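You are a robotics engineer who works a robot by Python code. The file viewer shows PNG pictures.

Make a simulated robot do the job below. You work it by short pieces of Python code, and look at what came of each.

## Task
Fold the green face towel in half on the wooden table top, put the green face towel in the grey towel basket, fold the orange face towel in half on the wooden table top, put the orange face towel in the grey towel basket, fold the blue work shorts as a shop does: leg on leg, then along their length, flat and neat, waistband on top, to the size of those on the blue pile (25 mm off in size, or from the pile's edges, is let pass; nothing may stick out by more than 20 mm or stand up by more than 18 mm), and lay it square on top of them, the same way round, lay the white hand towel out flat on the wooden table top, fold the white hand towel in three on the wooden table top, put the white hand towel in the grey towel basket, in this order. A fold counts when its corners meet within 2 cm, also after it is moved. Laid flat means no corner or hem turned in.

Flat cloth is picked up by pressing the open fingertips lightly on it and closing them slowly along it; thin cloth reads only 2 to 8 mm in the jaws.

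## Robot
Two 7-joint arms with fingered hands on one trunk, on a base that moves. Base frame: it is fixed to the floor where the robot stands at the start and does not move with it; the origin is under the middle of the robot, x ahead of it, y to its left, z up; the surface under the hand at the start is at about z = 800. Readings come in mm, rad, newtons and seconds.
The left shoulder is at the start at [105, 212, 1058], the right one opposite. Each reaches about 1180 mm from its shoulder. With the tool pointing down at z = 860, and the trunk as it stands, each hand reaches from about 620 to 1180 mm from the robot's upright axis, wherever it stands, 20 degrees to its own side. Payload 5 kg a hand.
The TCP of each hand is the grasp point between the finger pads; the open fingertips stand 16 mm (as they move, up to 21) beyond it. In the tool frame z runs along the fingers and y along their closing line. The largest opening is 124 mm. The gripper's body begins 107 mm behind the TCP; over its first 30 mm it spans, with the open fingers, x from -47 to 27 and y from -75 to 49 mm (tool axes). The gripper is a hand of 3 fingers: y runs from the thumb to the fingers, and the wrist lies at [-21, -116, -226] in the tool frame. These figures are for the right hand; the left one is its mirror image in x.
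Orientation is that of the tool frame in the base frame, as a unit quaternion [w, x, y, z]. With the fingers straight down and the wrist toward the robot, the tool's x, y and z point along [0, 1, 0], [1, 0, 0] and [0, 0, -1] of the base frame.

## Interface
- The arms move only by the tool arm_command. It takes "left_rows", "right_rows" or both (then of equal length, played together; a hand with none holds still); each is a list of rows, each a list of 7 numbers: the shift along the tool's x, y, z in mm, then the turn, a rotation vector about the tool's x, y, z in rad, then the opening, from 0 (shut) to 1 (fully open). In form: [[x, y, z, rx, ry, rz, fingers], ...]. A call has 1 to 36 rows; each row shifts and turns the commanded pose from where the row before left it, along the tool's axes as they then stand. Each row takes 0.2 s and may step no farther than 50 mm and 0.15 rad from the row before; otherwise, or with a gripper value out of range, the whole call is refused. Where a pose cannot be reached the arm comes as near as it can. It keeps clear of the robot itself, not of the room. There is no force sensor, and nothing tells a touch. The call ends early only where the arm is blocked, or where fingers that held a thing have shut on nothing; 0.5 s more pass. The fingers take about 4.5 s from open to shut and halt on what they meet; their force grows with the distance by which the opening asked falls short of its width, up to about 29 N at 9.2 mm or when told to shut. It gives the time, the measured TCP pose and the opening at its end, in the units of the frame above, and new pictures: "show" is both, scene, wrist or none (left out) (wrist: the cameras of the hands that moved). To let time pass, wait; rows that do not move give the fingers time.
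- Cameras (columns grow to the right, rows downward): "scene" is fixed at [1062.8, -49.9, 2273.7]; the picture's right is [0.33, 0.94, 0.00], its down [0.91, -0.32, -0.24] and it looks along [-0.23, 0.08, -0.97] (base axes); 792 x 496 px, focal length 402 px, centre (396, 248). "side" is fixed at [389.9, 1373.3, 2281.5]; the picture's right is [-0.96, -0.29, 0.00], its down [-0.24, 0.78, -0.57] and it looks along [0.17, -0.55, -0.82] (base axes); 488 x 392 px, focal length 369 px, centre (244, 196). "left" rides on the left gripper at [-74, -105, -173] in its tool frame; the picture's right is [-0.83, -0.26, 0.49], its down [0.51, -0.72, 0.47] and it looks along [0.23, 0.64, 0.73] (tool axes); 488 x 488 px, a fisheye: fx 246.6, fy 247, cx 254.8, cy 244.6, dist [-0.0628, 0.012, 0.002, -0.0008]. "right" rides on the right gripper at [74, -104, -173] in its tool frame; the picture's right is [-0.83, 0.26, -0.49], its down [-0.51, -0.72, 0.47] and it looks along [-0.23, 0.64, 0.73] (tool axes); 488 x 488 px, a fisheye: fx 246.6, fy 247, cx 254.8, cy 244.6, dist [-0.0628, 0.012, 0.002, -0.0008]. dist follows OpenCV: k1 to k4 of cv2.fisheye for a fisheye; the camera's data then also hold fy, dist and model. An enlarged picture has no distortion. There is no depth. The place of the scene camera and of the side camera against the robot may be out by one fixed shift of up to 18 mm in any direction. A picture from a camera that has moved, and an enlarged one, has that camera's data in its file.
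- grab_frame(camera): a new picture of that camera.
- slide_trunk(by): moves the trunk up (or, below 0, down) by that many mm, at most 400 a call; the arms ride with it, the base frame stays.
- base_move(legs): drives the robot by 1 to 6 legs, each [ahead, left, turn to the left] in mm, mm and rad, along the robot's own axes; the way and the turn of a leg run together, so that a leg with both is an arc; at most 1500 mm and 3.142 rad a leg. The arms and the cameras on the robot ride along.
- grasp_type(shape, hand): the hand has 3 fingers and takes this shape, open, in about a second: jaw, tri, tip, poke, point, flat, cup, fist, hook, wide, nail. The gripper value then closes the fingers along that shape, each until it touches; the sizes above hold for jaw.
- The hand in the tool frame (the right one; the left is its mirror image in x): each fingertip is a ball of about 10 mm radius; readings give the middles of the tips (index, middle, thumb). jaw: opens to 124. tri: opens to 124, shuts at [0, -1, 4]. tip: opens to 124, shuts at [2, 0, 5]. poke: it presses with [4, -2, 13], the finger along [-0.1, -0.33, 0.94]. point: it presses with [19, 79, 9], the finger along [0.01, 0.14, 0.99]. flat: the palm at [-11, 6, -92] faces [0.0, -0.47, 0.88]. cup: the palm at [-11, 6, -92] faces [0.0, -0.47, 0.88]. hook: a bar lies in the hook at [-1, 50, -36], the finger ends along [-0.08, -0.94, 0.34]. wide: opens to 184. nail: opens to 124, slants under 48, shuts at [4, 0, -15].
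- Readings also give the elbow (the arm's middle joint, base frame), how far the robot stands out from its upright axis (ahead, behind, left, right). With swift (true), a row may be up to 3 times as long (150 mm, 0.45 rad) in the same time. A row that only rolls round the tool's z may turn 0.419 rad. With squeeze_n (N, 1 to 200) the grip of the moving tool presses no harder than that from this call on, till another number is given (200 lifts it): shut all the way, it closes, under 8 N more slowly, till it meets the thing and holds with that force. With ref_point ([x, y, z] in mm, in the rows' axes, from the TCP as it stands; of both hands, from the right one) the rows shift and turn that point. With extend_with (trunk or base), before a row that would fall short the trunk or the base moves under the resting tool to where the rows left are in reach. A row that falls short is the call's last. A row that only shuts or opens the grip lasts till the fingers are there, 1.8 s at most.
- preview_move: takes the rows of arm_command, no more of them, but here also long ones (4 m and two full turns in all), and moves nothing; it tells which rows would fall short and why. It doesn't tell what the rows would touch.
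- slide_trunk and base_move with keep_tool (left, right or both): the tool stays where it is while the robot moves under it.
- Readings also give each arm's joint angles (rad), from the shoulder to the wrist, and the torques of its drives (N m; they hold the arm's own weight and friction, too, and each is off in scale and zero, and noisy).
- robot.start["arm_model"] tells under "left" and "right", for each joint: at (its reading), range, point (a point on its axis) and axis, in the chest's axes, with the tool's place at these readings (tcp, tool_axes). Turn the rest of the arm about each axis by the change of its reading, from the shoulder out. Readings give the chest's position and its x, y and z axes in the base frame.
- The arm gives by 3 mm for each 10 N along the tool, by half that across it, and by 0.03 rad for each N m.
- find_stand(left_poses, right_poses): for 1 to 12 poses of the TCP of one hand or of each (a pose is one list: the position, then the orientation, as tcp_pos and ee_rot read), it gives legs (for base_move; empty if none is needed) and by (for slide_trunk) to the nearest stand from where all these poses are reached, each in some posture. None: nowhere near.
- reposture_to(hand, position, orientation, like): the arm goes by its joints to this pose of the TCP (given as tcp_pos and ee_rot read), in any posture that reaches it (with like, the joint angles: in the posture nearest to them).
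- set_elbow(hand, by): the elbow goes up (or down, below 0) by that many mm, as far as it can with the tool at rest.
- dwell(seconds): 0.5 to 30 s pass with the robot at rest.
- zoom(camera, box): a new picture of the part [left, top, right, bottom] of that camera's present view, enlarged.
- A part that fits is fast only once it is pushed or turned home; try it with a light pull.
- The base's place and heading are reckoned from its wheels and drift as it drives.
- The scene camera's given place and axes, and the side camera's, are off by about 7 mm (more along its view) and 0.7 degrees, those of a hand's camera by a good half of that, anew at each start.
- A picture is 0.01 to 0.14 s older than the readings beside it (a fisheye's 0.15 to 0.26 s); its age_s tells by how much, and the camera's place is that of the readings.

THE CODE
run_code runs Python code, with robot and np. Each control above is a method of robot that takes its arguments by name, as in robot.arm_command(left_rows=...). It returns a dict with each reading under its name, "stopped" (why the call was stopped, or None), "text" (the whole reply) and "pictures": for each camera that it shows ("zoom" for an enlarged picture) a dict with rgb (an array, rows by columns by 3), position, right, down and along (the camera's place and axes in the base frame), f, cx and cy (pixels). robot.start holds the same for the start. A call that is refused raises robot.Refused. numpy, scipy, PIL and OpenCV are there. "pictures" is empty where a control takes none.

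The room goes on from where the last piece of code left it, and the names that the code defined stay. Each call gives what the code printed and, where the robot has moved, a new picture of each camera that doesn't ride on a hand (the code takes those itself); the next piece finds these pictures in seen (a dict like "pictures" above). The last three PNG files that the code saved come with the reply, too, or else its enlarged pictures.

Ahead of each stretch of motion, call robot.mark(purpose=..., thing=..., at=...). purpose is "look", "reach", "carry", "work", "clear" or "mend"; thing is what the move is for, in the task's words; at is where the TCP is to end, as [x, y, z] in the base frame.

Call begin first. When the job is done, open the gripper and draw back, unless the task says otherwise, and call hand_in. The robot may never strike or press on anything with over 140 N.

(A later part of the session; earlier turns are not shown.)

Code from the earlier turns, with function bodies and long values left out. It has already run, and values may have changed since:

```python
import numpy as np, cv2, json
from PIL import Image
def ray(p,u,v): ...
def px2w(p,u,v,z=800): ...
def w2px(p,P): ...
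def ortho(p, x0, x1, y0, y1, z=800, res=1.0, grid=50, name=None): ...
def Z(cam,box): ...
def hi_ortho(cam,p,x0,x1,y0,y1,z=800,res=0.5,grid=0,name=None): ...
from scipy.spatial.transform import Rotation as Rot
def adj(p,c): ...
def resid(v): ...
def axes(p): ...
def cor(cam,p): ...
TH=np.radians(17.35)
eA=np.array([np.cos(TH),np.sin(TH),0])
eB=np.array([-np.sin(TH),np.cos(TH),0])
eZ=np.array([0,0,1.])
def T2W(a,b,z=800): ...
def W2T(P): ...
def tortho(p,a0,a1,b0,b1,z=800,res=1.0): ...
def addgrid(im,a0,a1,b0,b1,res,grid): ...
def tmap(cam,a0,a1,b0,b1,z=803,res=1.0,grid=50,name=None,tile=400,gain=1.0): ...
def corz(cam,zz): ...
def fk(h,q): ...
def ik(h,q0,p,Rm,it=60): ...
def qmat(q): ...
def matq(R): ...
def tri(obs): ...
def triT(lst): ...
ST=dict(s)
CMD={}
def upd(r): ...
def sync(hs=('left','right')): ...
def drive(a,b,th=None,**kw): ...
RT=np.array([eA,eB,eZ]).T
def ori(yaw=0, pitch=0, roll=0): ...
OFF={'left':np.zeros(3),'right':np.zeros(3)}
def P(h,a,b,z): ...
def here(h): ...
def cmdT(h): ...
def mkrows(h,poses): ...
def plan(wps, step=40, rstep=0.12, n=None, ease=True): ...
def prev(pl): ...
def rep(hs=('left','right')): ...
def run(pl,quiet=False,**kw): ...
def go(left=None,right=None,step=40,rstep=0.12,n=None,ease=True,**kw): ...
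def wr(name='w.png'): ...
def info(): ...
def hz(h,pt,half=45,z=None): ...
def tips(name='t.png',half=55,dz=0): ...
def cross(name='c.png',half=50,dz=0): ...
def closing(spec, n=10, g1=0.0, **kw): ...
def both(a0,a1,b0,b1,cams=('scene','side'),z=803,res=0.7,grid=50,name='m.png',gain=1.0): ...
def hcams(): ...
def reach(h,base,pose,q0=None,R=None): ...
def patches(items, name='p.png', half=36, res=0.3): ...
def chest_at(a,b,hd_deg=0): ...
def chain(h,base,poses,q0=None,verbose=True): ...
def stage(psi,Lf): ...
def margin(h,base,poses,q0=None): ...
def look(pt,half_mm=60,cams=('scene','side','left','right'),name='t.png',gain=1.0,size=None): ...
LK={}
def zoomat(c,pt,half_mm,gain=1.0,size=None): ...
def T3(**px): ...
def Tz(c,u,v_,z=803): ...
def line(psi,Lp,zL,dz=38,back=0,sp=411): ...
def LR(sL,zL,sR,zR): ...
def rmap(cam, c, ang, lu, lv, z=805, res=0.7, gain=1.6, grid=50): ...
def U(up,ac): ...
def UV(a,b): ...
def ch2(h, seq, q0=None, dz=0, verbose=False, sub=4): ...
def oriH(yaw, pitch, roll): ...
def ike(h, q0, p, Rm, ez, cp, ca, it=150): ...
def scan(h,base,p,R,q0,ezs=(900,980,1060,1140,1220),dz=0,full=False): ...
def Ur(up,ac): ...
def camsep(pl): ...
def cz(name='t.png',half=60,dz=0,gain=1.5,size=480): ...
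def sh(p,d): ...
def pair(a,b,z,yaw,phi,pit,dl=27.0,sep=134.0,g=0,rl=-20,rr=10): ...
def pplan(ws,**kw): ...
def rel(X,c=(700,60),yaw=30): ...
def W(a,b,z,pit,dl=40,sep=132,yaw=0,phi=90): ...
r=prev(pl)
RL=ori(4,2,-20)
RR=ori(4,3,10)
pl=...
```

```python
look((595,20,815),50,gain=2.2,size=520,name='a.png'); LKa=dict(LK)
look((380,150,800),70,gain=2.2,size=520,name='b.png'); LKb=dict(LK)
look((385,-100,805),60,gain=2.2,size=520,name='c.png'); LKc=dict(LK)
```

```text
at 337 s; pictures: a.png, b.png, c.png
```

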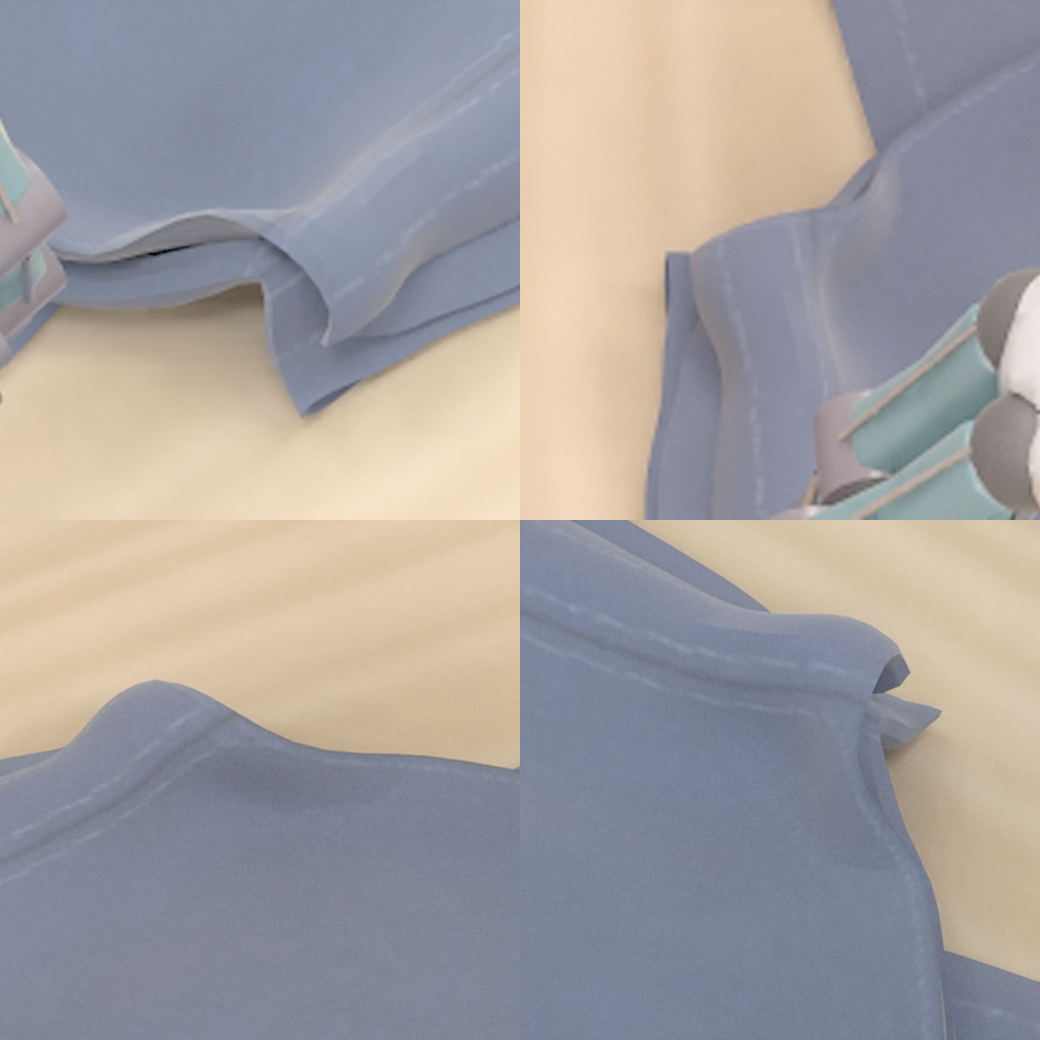

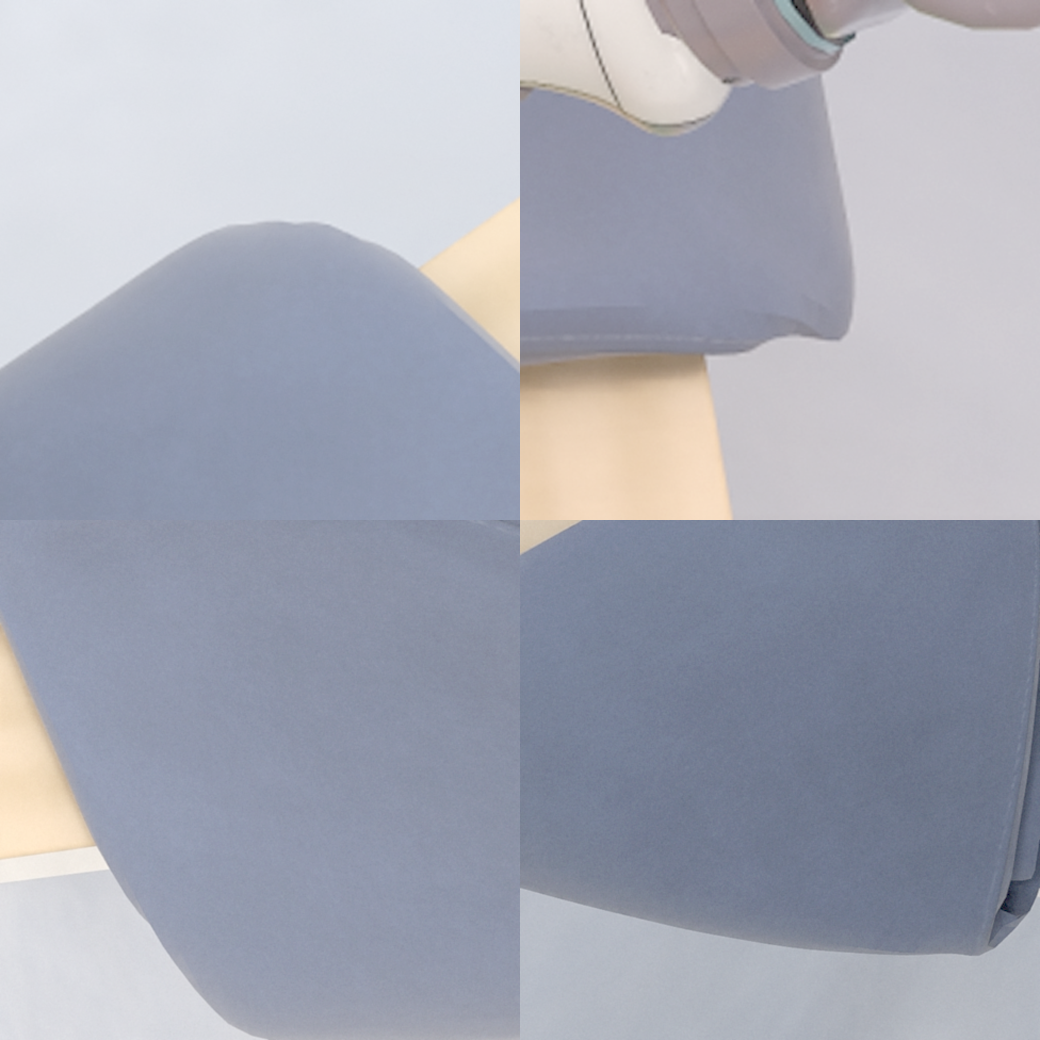

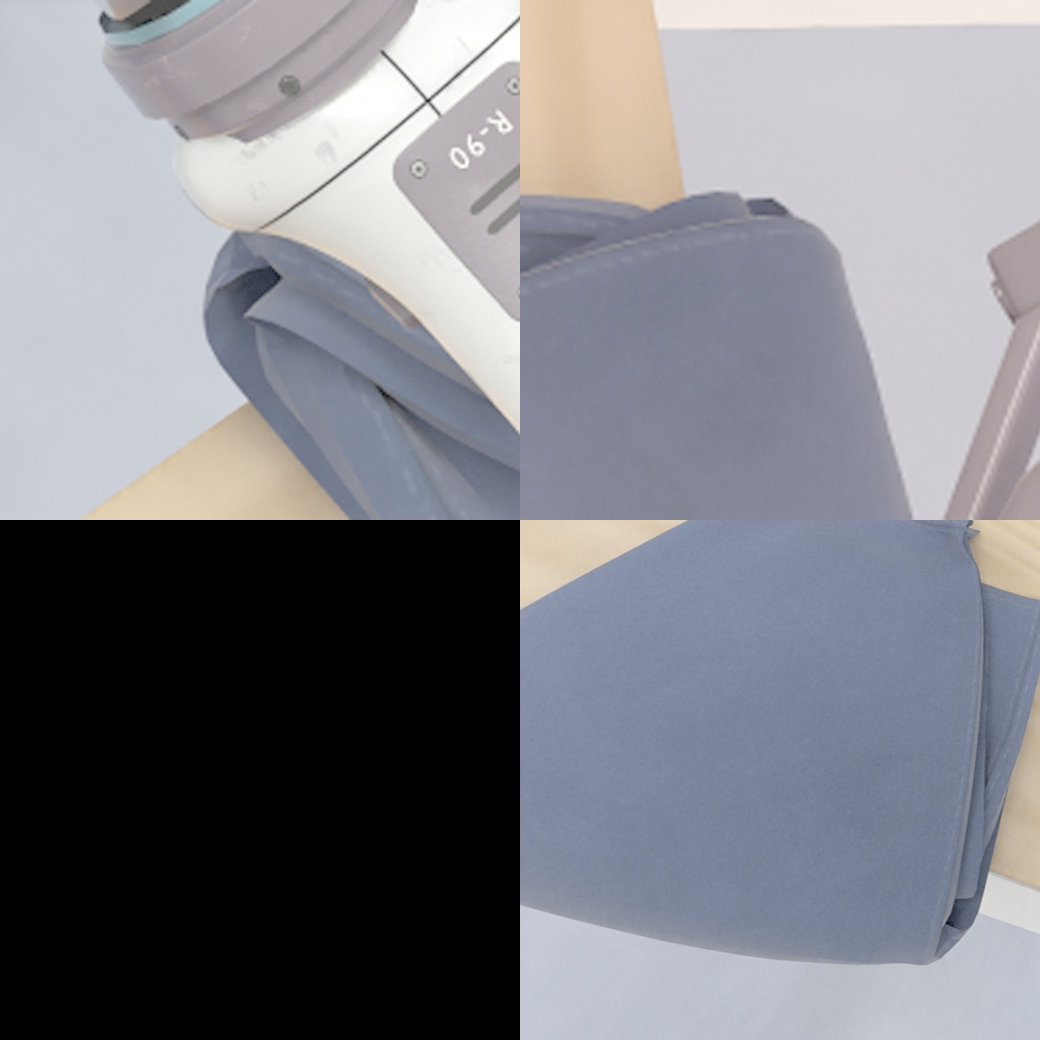

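```python
LK.update(LKa)
print('apex',T3(scene=(305,262),side=(205,236),right=(378,135),left=(158,161)))
print('band base at seam',T3(scene=(262,236),side=(300,208),right=(352,176),left=(236,190)))
print('top corner',T3(scene=(328,345),right=(372,172)))
print('low corner',T3(scene=(306,416),side=(146,252),right=(421,191)))
LK.update(LKb)
print('crotch kink',T3(scene=(362,238),side=(268,333),left=(148,398)))
print('left tip',T3(scene=(275,221),side=(325,337)), Tz('side',325,337,790),Tz('side',325,337,775),Tz('scene',275,221,790),Tz('scene',275,221,775))
LK.update(LKc)
print('inner tip',T3(scene=(245,315),right=(452,379)),'outer',T3(scene=(235,233),right=(418,440),side=(300,228)))
```

```text
apex (array([611.1,  21.4, 837.1]), [6.4, 4.2, 5.9, 2.9])
band base at seam (array([593.7,  16.8, 839.4]), [0.7, 3.3, 4.8, 1.9])
top corner (array([618.4,  16.6, 819.6]), [1.7, 1.7])
low corner (array([626.2,   5.5, 809.2]), [1.0, 2.2, 2.9])
crotch kink (array([386.4, 171.9, 804.2]), [4.8, 2.9, 2.6])
left tip (array([365.9, 163.6, 790.3]), [1.2, 1.2]) [364.6 163.  790. ] [360.3 152.6 775. ] [367.  163.7 790. ] [360.5 169.1 775. ]
inner tip (array([ 398.4, -112. ,  820.5]), [1.5, 1.5]) outer (array([ 380.2, -102.4,  819.7]), [1.3, 1.8, 0.9])
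at 337 s; pictures: none, as the robot has not moved
```

```python
robot.mark(purpose='work',thing='blue work shorts (smooth the waistband corner flat)',at=T2W(588,32,816).tolist())
go(right=[(562,25,870,ori(3,4,2),0.2),(563,33,832,ori(3,2,0),0.12),(564,33,818,ori(3,1,0),0.12)],step=22,quiet=True); info()
gs=np.linspace(0.12,0.5,10)[1:]
pl={'right':[(P('right',564+62*(g-0.12),33+3*(g-0.12),818-3*(g-0.12)),ori(3,1-4*(g-0.12),0),g) for g in gs]}
run(pl,quiet=True); info()
look((600,20,815),55,gain=2.2,size=480,name='a.png')
```

```text
left dz 1.3 at [568.78 213.78 936.3 ] w 50.7 tips [[-8.0, 35.1, 5.0], [15.5, 36.1, 4.9], [0.0, -36.2, 4.4]] tau [27.25, 6.68, 18.94, -4.54, -0.76, 2.01]
right dz 1.8 at [562.07  34.5  819.8 ] w 13.2 tips [[9.2, 8.9, 3.8], [-15.0, 14.0, 4.5], [0.7, -15.0, 1.8]] tau [42.22, 0.36, 16.9, -0.1, -1.49, 0.33]
left dz 1.4 at [568.82 213.56 936.4 ] w 50.7 tips [[-8.0, 35.1, 5.0], [15.5, 36.1, 4.9], [0.0, -36.2, 4.4]] tau [27.07, 6.69, 18.76, -4.06, -0.79, 1.82]
right dz 3.8 at [586.92  34.91 820.7 ] w 70.7 tips [[9.1, 47.5, 4.6], [-15.7, 46.2, 5.0], [0.1, -48.3, 2.9]] tau [41.27, 0.18, 16.32, 0.24, -1.16, 0.2]
at 343 s; pictures: scene, side, a.png
```

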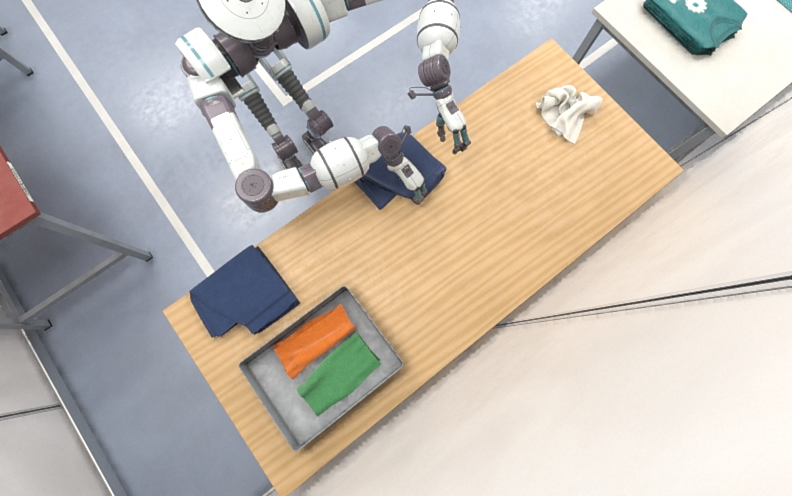

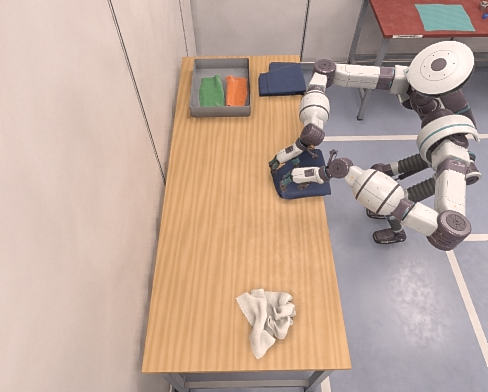

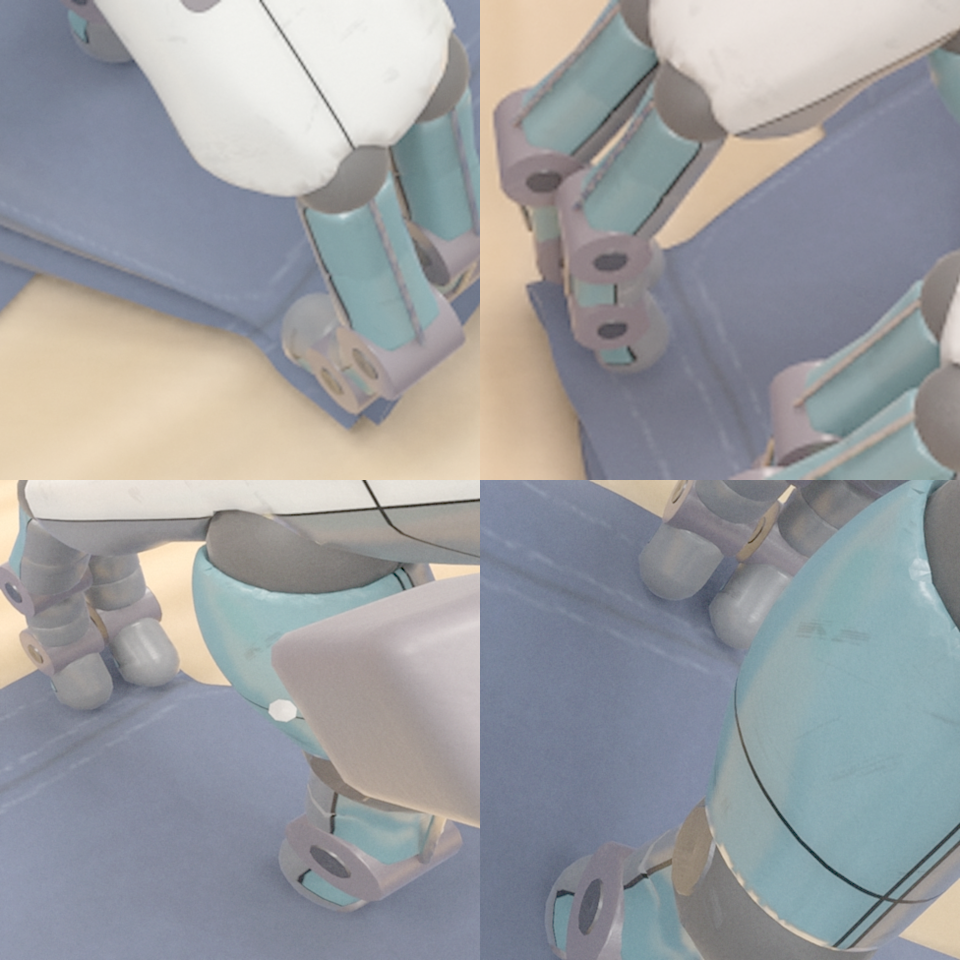

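```python
go(right=[(587.5,34,814,ori(3,-3,0),0.5)],n=2,quiet=True); info()
go(right=[(587.5,34,814,ori(3,-3,0),0.5)],n=3,quiet=True)
go(right=[(586,32,840,ori(3,0,0),0.5),(520,-60,930,ori(3,22,2),0.5)],step=30,quiet=True); info()
look((610,20,815),55,gain=2.2,size=480,name='a.png')
both(300,680,-180,240,cams=('scene','side'),z=808,res=0.6,gain=1.8)
```

```text
left dz 1.5 at [568.63 213.61 936.5 ] w 50.7 tips [[-8.0, 35.1, 5.0], [15.5, 36.1, 4.9], [0.0, -36.2, 4.4]] tau [27.35, 6.78, 18.7, -4.26, -0.72, 1.88]
right dz 6.7 at [587.61  35.11 820.7 ] w 45.4 tips [[8.3, 33.0, 5.6], [-14.8, 33.8, 3.9], [1.4, -29.1, 2.9]] tau [38.15, -1.46, 15.29, 2.69, 0.31, 0.34]
left dz 1.3 at [569.25 213.94 936.3 ] w 50.7 tips [[-8.0, 35.1, 5.0], [15.5, 36.1, 4.9], [0.0, -36.2, 4.4]] tau [27.19, 7.48, 18.38, -3.96, -0.86, 1.68]
right dz 1.7 at [518.07 -58.72 931.7 ] w 60.3 tips [[7.8, 40.3, 4.6], [-15.1, 41.3, 5.0], [-0.8, -41.6, 3.1]] tau [37.63, -1.06, 17.25, -1.46, -1.87, 0.05]
at 346 s; pictures: scene, side, a.png, m.png
```

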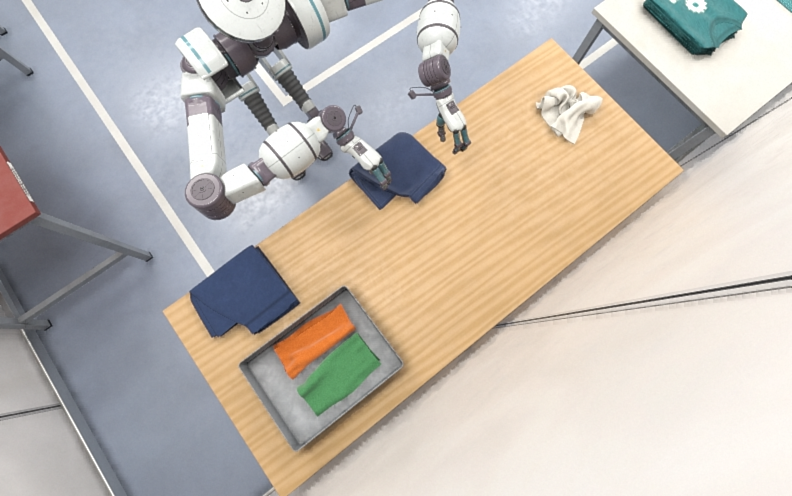

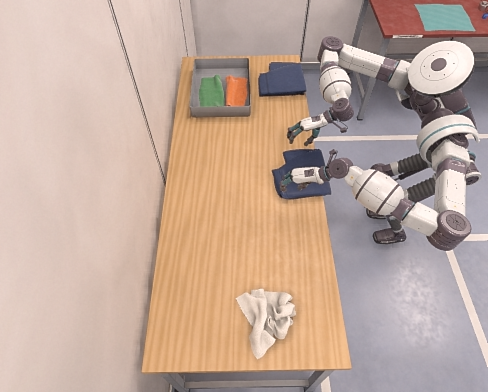

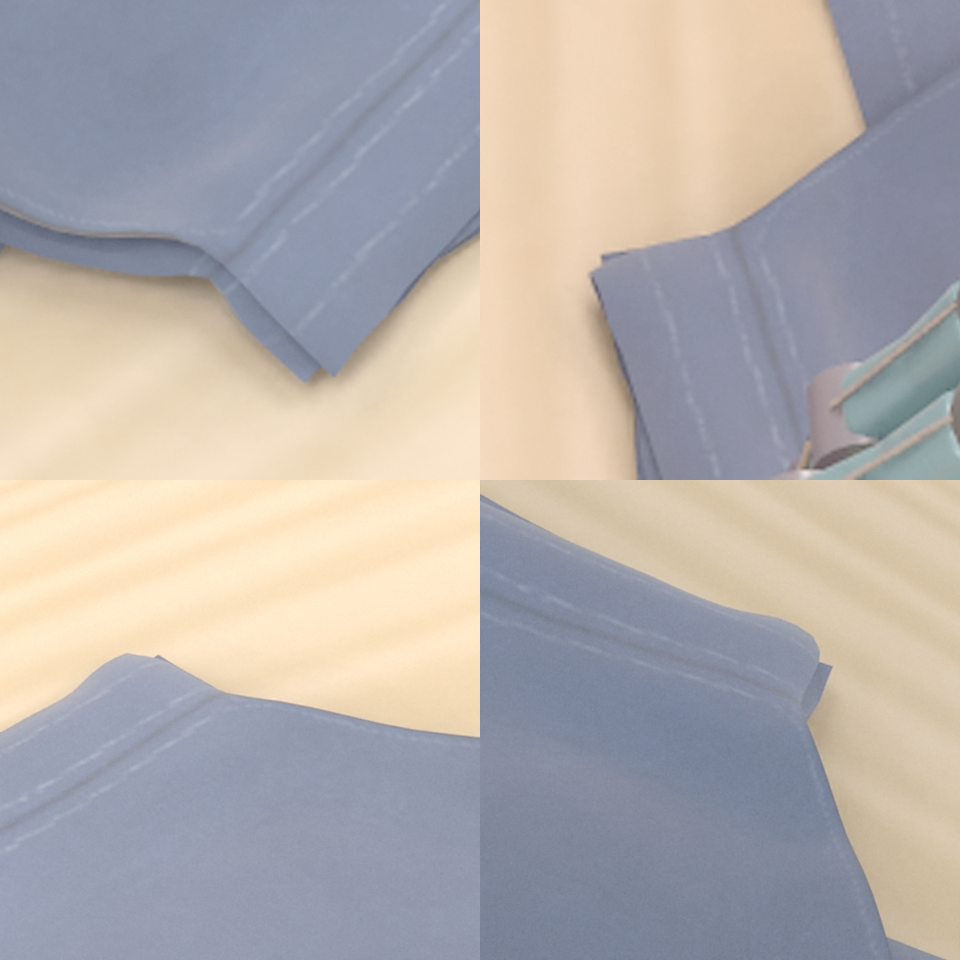

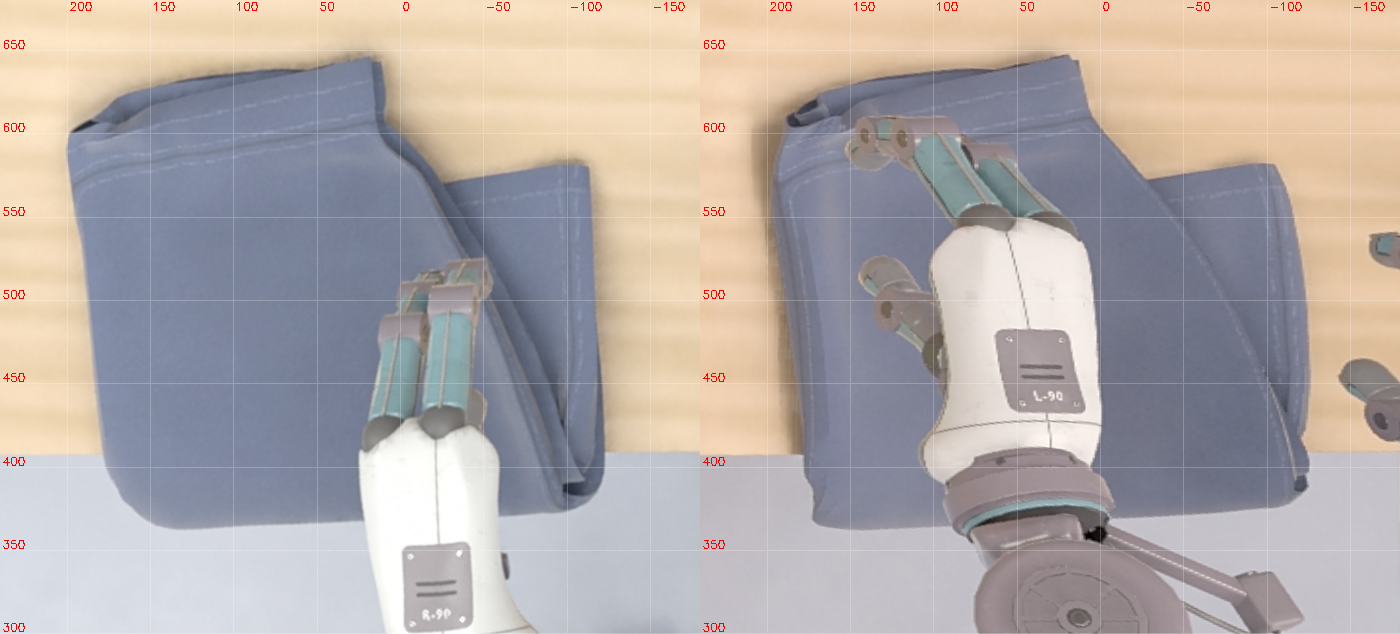

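```python
for bs in [(-290,-100,0),(-330,-100,0),(-370,-100,0),(-330,-60,0)]:
    out=[]
    for h,b,ro,z in (('left',140,-6,803),('right',-68,6,817)):
        p0=np.array(here(h)); d=np.array([bs[0]+223,bs[1]+132,0]); R0=RT@RT.T@CMD[h][1]
        seq=[(bs,tuple(p0+d),R0),(bs,(345,b,880),ori(4,50,ro)),(bs,(345,b,z),ori(4,68,ro)),(bs,(410,b,830),ori(4,68,ro)),(bs,(480,b,960),ori(4,40,ro)),(bs,(610,b,1090),ori(3,20,ro))]
        w,q=ch2(h,seq,verbose=(bs[0]==-330 and bs[1]==-100)); out.append(w)
        w,q=ch2(h,[(bs,(610,b,1090),ori(3,20,ro)),(bs,(700,b,1075),ori(3,20,ro)),(bs,(570,b,960),ori(3,30,ro)),(bs,(447,b,848),ori(3,55,ro)),(bs,(380,b,860),ori(3,55,ro))],q,verbose=(bs[0]==-330 and bs[1]==-100)); out.append(w)
    print(bs,np.round(out,2))
```

```text
(-290, -100, 0) [-0.15 -0.01  0.03  0.13]
   left [-330 -100    0] [462. 246. 936.] err 0 margin 0.49 j1 [-0.66  1.87  1.41  2.02  1.02 -0.92  1.03] [ -60.  560. 1097.]
   left [-330 -100    0] [345. 140. 880.] err 19 margin 0.03 j4 [-0.71  1.88  0.95  2.48 -0.36 -1.26  1.94] [ -55.  559. 1074.]
   left [-330 -100    0] [345. 140. 803.] err 0 margin 0.18 j4 [-0.81  2.13  0.61  2.33 -0.91 -1.67  2.25] [  44.  507. 1059.]
   left [-330 -100    0] [410. 140. 830.] err 0 margin 0.27 j4 [-0.74  2.15  0.68  2.24 -0.79 -1.55  2.28] [  54.  500. 1079.]
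   left [-330 -100    0] [480. 140. 960.] err 0 margin 0.30 j4 [-0.37  2.07  0.92  2.21  0.2  -0.99  1.84] [   0.  518. 1173.]
   left [-330 -100    0] [ 610.  140. 1090.] err 0 margin 0.25 j2 [-0.35  2.31  1.18  1.63  1.19 -0.87  1.08] [  71.  443. 1235.]
   left [-330 -100    0] [ 610  140 1090] err 0 margin 0.25 j2 [-0.35  2.31  1.18  1.63  1.19 -0.87  1.08] [  71.  443. 1235.]
   left [-330 -100    0] [ 700.  140. 1075.] err 0 margin 0.14 j2 [-0.63  2.42  1.5   1.34  1.14 -0.92  0.86] [ 140.  401. 1164.]
   left [-330 -100    0] [570. 140. 960.] err 0 margin 0.37 j2 [-0.46  2.19  1.06  1.91  0.56 -0.82  1.58] [  51.  484. 1177.]
   left [-330 -100    0] [447. 140. 848.] err 0 margin 0.27 j4 [-0.66  2.08  0.81  2.24 -0.49 -1.24  2.17] [  26.  517. 1099.]
   left [-330 -100    0] [380. 140. 860.] err 0 margin 0.11 j4 [-0.64  1.99  0.77  2.4  -0.52 -1.3   2.1 ] [ -13.  540. 1093.]
   right [-330 -100    0] [411. -27. 932.] err 0 margin 0.39 j4 [ 2.32  0.5  -1.59  2.12  0.63 -1.53  1.61] [ 208. -509. 1101.]
   right [-330 -100    0] [345. -68. 880.] err 0 margin 0.10 j4 [ 2.19  0.6  -1.9   2.41 -0.2  -1.67  1.85] [ 186. -554. 1034.]
   right [-330 -100    0] [345. -68. 817.] err 0 margin 0.25 j4 [ 1.91  0.6  -1.95  2.26 -0.82 -1.69  1.83] [ 162. -551.  916.]
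   right [-330 -100    0] [410. -68. 830.] err 0 margin 0.36 j4 [ 2.07  0.56 -2.03  2.15 -0.69 -1.64  1.97] [ 187. -538.  977.]
   right [-330 -100    0] [480. -68. 960.] err 0 margin 0.37 j1 [ 2.6   0.57 -2.    2.12  0.29 -1.25  1.95] [ 170. -540. 1200.]
   right [-330 -100    0] [ 610.  -68. 1090.] err 0 margin 0.30 j1 [ 2.67  0.45 -1.78  1.54  1.09 -1.02  1.27] [ 179. -488. 1242.]
   right [-330 -100    0] [ 610  -68 1090] err 0 margin 0.30 j1 [ 2.67  0.45 -1.78  1.54  1.09 -1.02  1.27] [ 179. -488. 1242.]
   right [-330 -100    0] [ 700.  -68. 1075.] err 0 margin 0.32 j1 [ 2.65  0.33 -1.89  1.24  1.21 -0.85  1.13] [ 200. -431. 1240.]
   right [-330 -100    0] [570. -68. 960.] err 0 margin 0.34 j1 [ 2.63  0.5  -2.    1.83  0.58 -1.    1.78] [ 180. -510. 1215.]
   right [-330 -100    0] [447. -68. 848.] err 0 margin 0.36 j4 [ 2.36  0.5  -2.16  2.15 -0.25 -1.56  2.13] [ 207. -511. 1099.]
   right [-330 -100    0] [380. -68. 860.] err 0 margin 0.20 j4 [ 2.35  0.5  -2.15  2.31 -0.25 -1.71  2.08] [ 205. -514. 1094.]
(-330, -100, 0) [-0.04  0.11  0.1   0.2 ]
(-370, -100, 0) [0.09 0.06 0.19 0.29]
(-330, -60, 0) [-0.05  0.09  0.06  0.17]
at 346 s; pictures: none, as the robot has not moved
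```

```python
robot.mark(purpose='reach',thing='blue work shorts (folded packet, by its fold)',at=T2W(402,-68,817).tolist())
r=drive(-372,-112,TH); info()
RL=ori(4,68,-6); RR=ori(4,68,6)
pl=plan({'left':[(345,160,895,ori(4,45,-6),0.55),(322,141,830,ori(4,62,-6),0.6),(325,140,803,RL,0.6)],
         'right':[(338,-60,895,ori(4,45,6),0.5),(328,-68,840,ori(4,62,6),0.5),(332,-68,817,RR,0.5)]},step=30)
print(camsep(pl)); r=prev(pl)
if 'every row is in reach' in r['text']:
    run(pl); info(); print(W2T(ST['left_elbow']),W2T(ST['right_elbow'])); wr()
    look((380,145,800),70,gain=2.0,size=520,name='b.png'); LKb=dict(LK)
    look((385,-80,808),70,gain=2.0,size=520,name='c.png'); LKc=dict(LK)
```

```text
base [-371.72 -114.04] -0.16126614607530596 None
left dz 0.0 at [426.9 225.1 935.6] w 50.8 tips [[-8.0, 35.1, 5.0], [15.5, 36.1, 4.9], [0.0, -36.2, 4.4]] tau [27.35, 6.64, 18.94, -4.34, -0.74, 1.84]
right dz 0.0 at [372.77 -47.27 931.2 ] w 60.3 tips [[7.8, 40.3, 4.6], [-15.1, 41.3, 5.0], [-0.8, -41.6, 3.1]] tau [37.92, -1.62, 17.15, -2.88, -1.79, 0.41]
[170, 152, 137, 125, 117, 110, 106, 103, 103, 103]
10 rows: every row is in reach
left fingertips at the last pose, as now bent (base frame): [[284.0, 215.0, 834.0], [278.0, 239.0, 834.0], [256.0, 213.0, 769.0]]
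right fingertips at the last pose, as now bent (base frame): [[345.0, 31.0, 858.0], [356.0, 11.0, 858.0], [319.0, 12.0, 783.0]]
t 350.7
left at [323.88 140.16 803.6 ] cmd [325. 140. 803.] w 72.7 q [-0.93  2.07  0.77  2.31 -0.93 -1.57  2.2 ]
right at [331.45 -68.2  817.6 ] cmd [332. -68. 817.] w 60.3 q [ 1.99  0.58 -2.01  2.24 -0.77 -1.7   1.88]
left dz 0.6 at [323.88 140.16 803.6 ] w 72.7 tips [[-9.0, 45.7, 4.6], [16.1, 46.1, 5.1], [-0.3, -47.6, 3.8]] tau [25.22, 0.41, 12.24, 5.49, -1.46, -1.23]
right dz 0.6 at [331.45 -68.2  817.6 ] w 60.3 tips [[7.8, 40.3, 4.6], [-15.1, 41.3, 5.0], [-0.8, -41.6, 3.1]] tau [33.51, 0.08, 15.26, 6.8, -1.71, -0.5]
[ -18.92  509.84 1032.1 ] [ 134.47 -558.51  946.1 ]
at 351 s; pictures: scene, side, w.png, b.png, c.png
```

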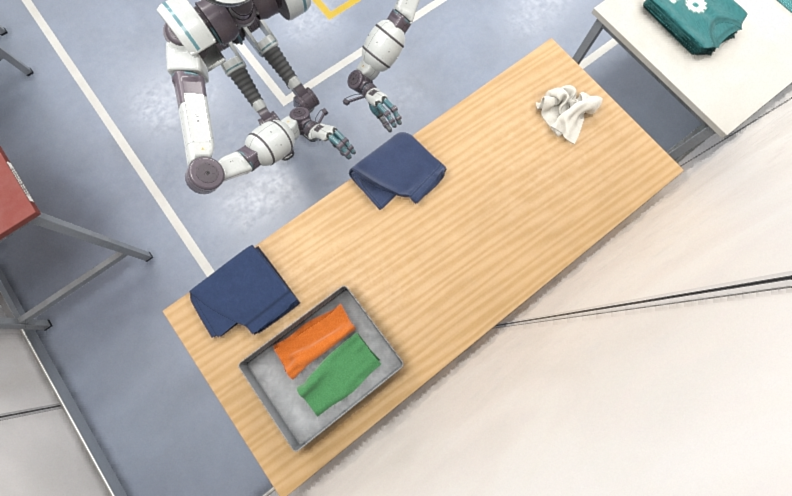

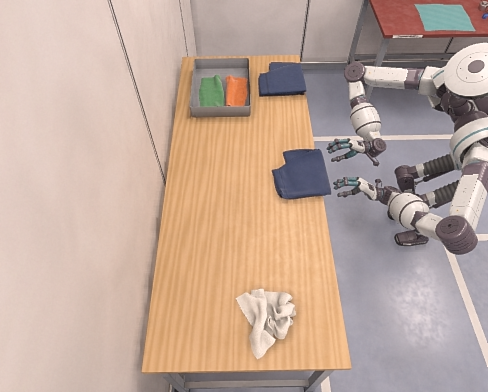

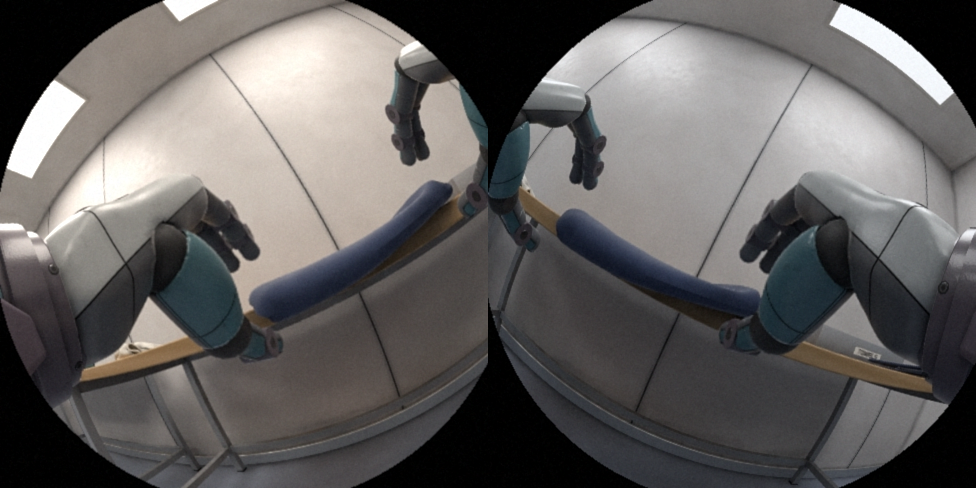

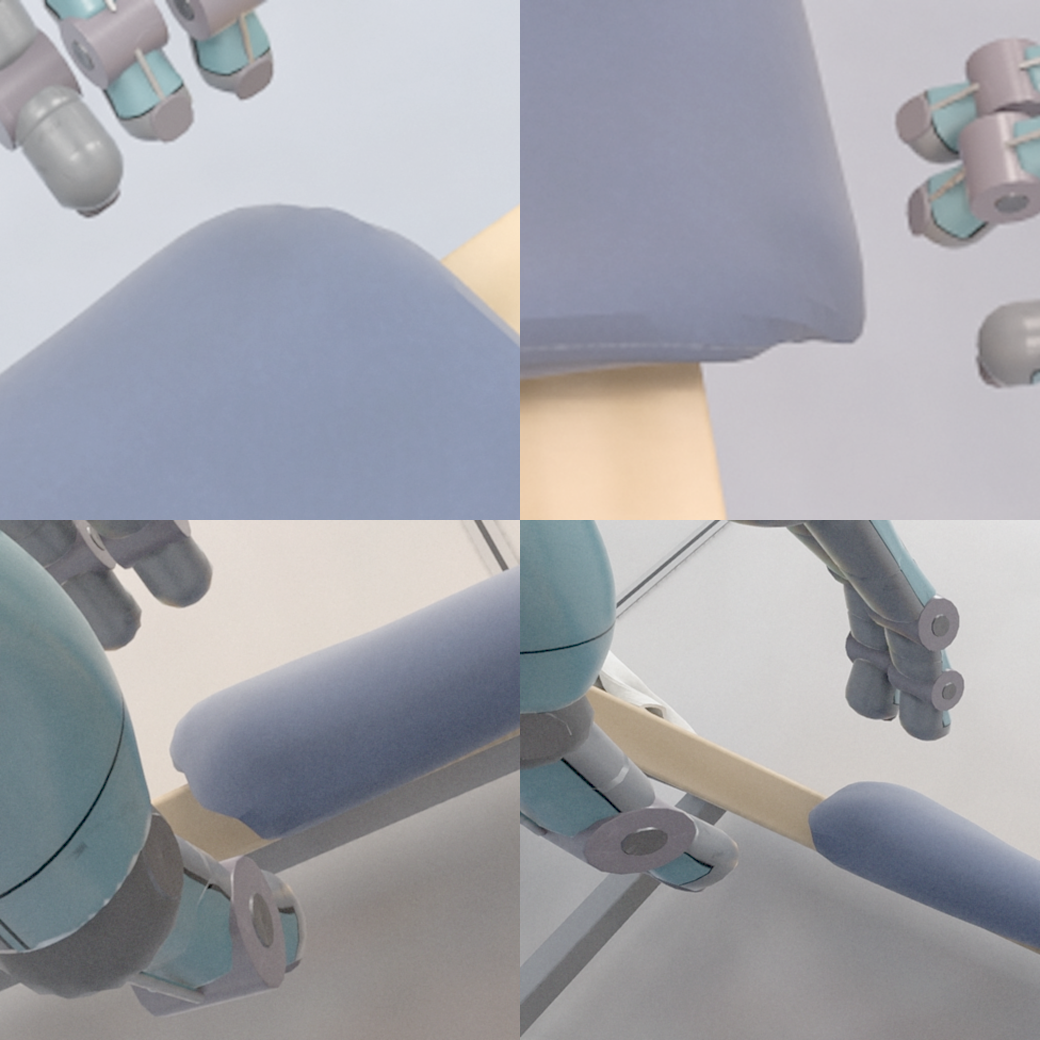

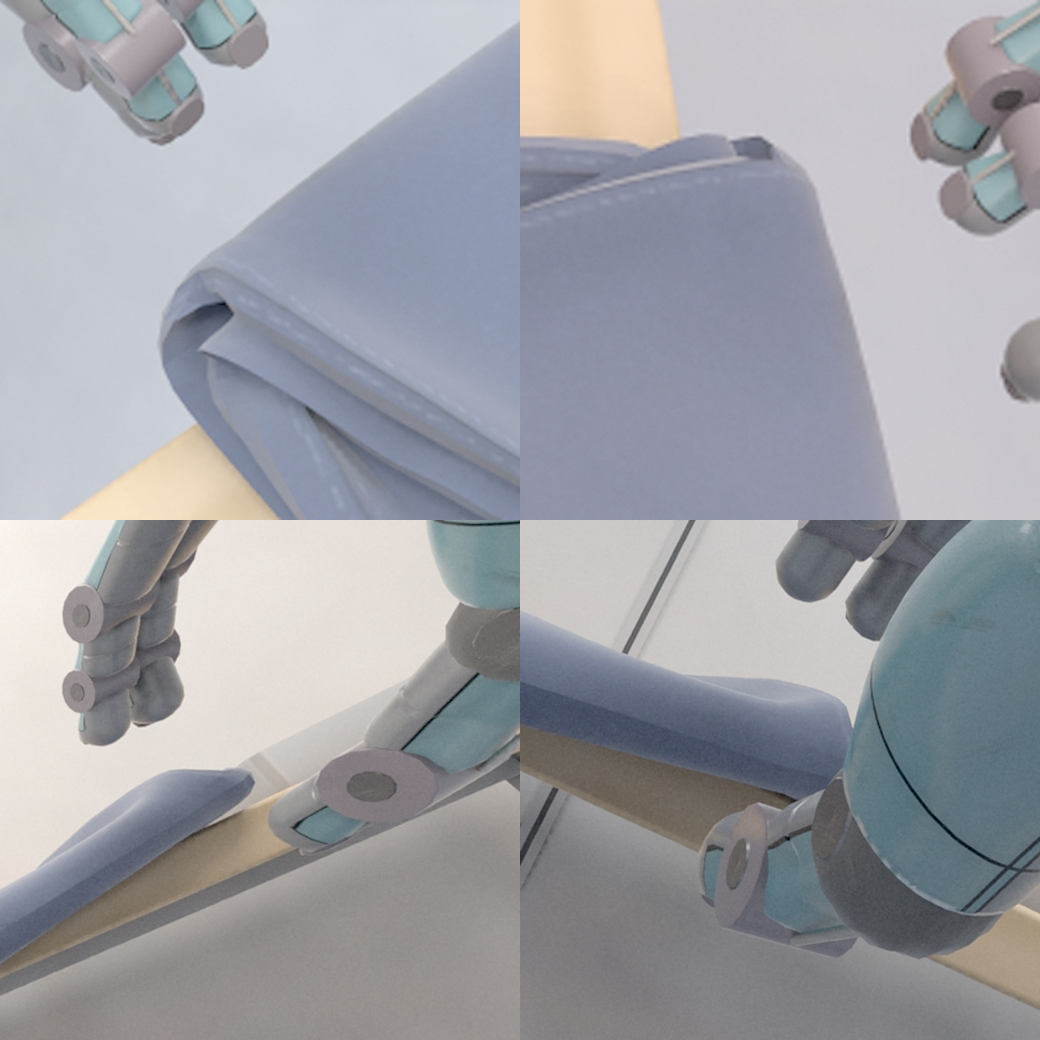

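```python
def tipsT(h):
    R=Rot.from_quat(np.roll(ST[h+'_ee_rot'],-1)).as_matrix(); return np.array([W2T(np.array(ST[h+'_tcp_pos'])+R@t)+OFF[h] for t in ST[h+'_fingertips']]).round(1)
print(tipsT('left'),tipsT('right'))
LK.update(LKb); print('L thumb',T3(scene=(78,165),side=(499,343)),'idx',T3(scene=(150,102),side=(417,122)),'mid',T3(scene=(232,58),side=(430,205)))
LK.update(LKc); print('R mid',T3(scene=(160,100),side=(430,122)),'idx',T3(scene=(228,30),side=(460,195)))
def vmap(cam,a,b0,b1,z0,z1,res=0.4,gain=2.0,grid=20):
    raw=robot.grab_frame(camera=cam)['pictures'][cam]; p=cor(cam,raw); o=OFF[cam]
    Zs=np.arange(z1,z0,-res); Bs=np.arange(b1,b0,-res); Zz,B=np.meshgrid(Zs,Bs,indexing='ij')
    Pw=(a-o[0])*eA+(B-o[1])[...,None]*eB+(Zz-o[2]*.5)[...,None]*eZ
    uv=w2px(p,Pw[::8,::8]).reshape(-1,2); box=[max(0,uv[:,0].min()-6),max(0,uv[:,1].min()-6),min(488,uv[:,0].max()+6),min(488,uv[:,1].max()+6)]
    zz=corz(cam,Z(cam,box)); uv=w2px(zz,Pw).astype(np.float32)
    im=cv2.remap(np.ascontiguousarray(zz['rgb']),uv[...,0],uv[...,1],cv2.INTER_LINEAR); im=(255*(im/255.)**(1/gain)).astype(np.uint8)
    return addgrid(im,z0,z1,b0,b1,res,grid)
Image.fromarray(np.vstack([vmap(c,380,-160,220,740,880,res=0.32) for c in ('left','right')])).save('a.png')
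```

```text
[[345.  132.4 844.7]
 [346.2 157.5 843.7]
 [309.7 138.2 758.1]] [[349.4 -58.6 853.6]
 [353.9 -81.1 853.5]
 [318.9 -69.7 777.8]]
L thumb (array([309.6, 138.9, 757.9]), [1.1, 1.1]) idx (array([347.8, 133.6, 847.3]), [0.9, 0.9]) mid (array([348.6, 158. , 845.1]), [0.1, 0.1])
R mid (array([351. , -86.2, 854.6]), [0.1, 0.1]) idx (array([346.6, -60.9, 855.2]), [0.4, 0.4])
at 351 s; pictures: a.png
```

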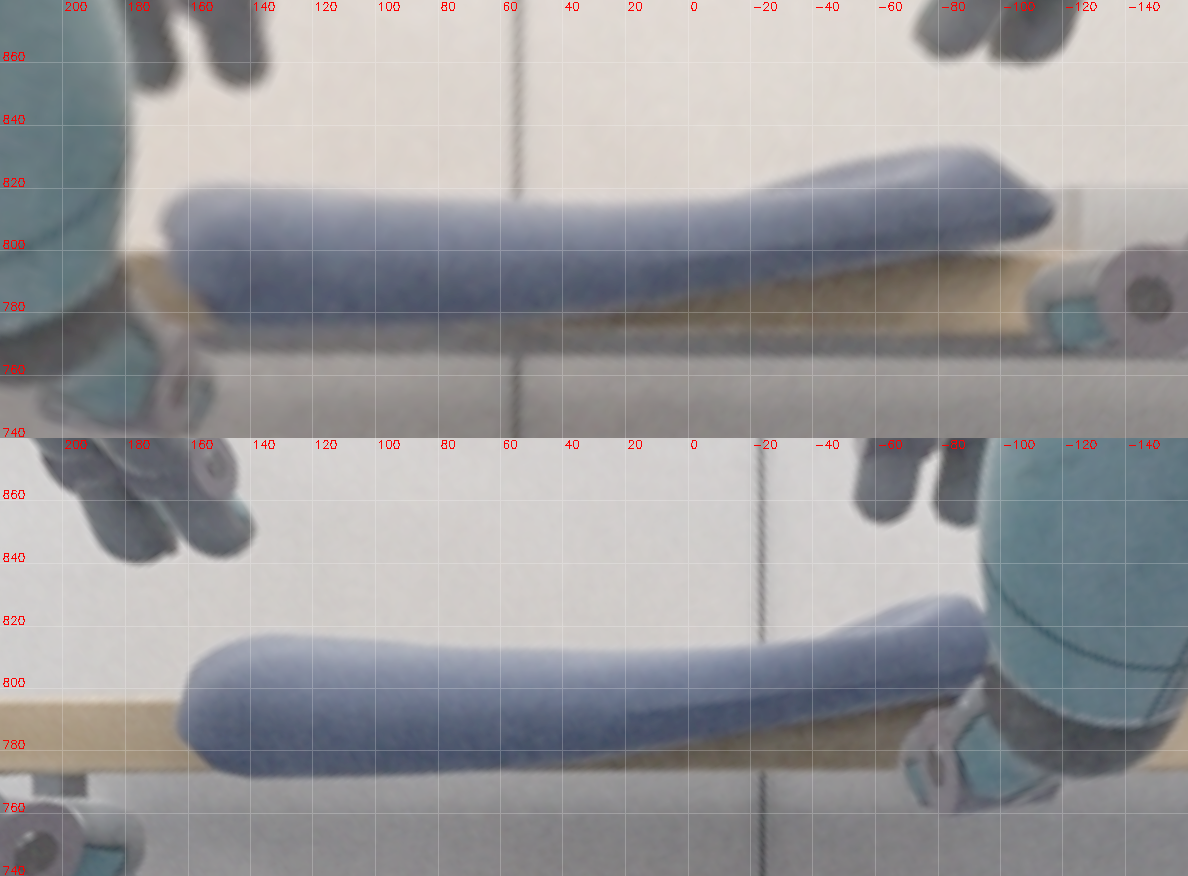

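```python
OFF['right']=OFF['right']+np.array([-3,-3,0]); OFF['left']=OFF['left']+np.array([1,0,0])
def byth(a,b,z,R,g):
    h=10.5+62*g; d=W2T(R@np.array([0,-h,3.5])); return (a-d[0],b-d[1],z-d[2],R,g)
L=[byth(388,139,757,RL,.6),byth(389,139,790,RL,.42),byth(391,139,808,RL,.33),byth(393,139,810,RL,.33)]
Rr=[byth(392,-69,779,RR,.5),byth(393,-69,801,RR,.4),byth(396,-69,817,RR,.33),byth(414,-68,818,RR,.33)]
pl1=plan({'left':L[:1],'right':Rr[:1]},step=22); run(pl1,quiet=True)
pl=plan({'left':L[1:],'right':Rr[1:]},step=8); run(pl,quiet=True); info(); print(tipsT('left'),tipsT('right'))
look((395,145,825),60,gain=2.0,size=480,name='b.png')
look((405,-80,830),60,gain=2.0,size=480,name='c.png')
both(300,680,-180,240,cams=('scene','side'),z=815,res=0.7,gain=1.8)
```

```text
left dz 0.3 at [400.26 139.97 840.3 ] w 41.2 tips [[-8.3, 30.0, 4.8], [16.2, 29.9, 5.2], [-0.1, -31.1, 2.1]] tau [28.43, 3.2, 14.36, 1.53, -1.52, -1.49]
right dz 0.2 at [421.91 -68.13 848.2 ] w 40.7 tips [[7.5, 30.0, 5.2], [-14.8, 29.7, 5.9], [-0.3, -30.8, 3.8]] tau [35.74, -0.53, 17.15, 5.23, -2.06, -0.66]
[[415.8 132.4 866.6]
 [416.7 156.8 865.4]
 [390.5 138.9 810.7]] [[436.7 -59.  874.3]
 [440.9 -80.8 873. ]
 [413.9 -68.7 818.2]]
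at 355 s; pictures: scene, side, b.png, c.png, m.png
```

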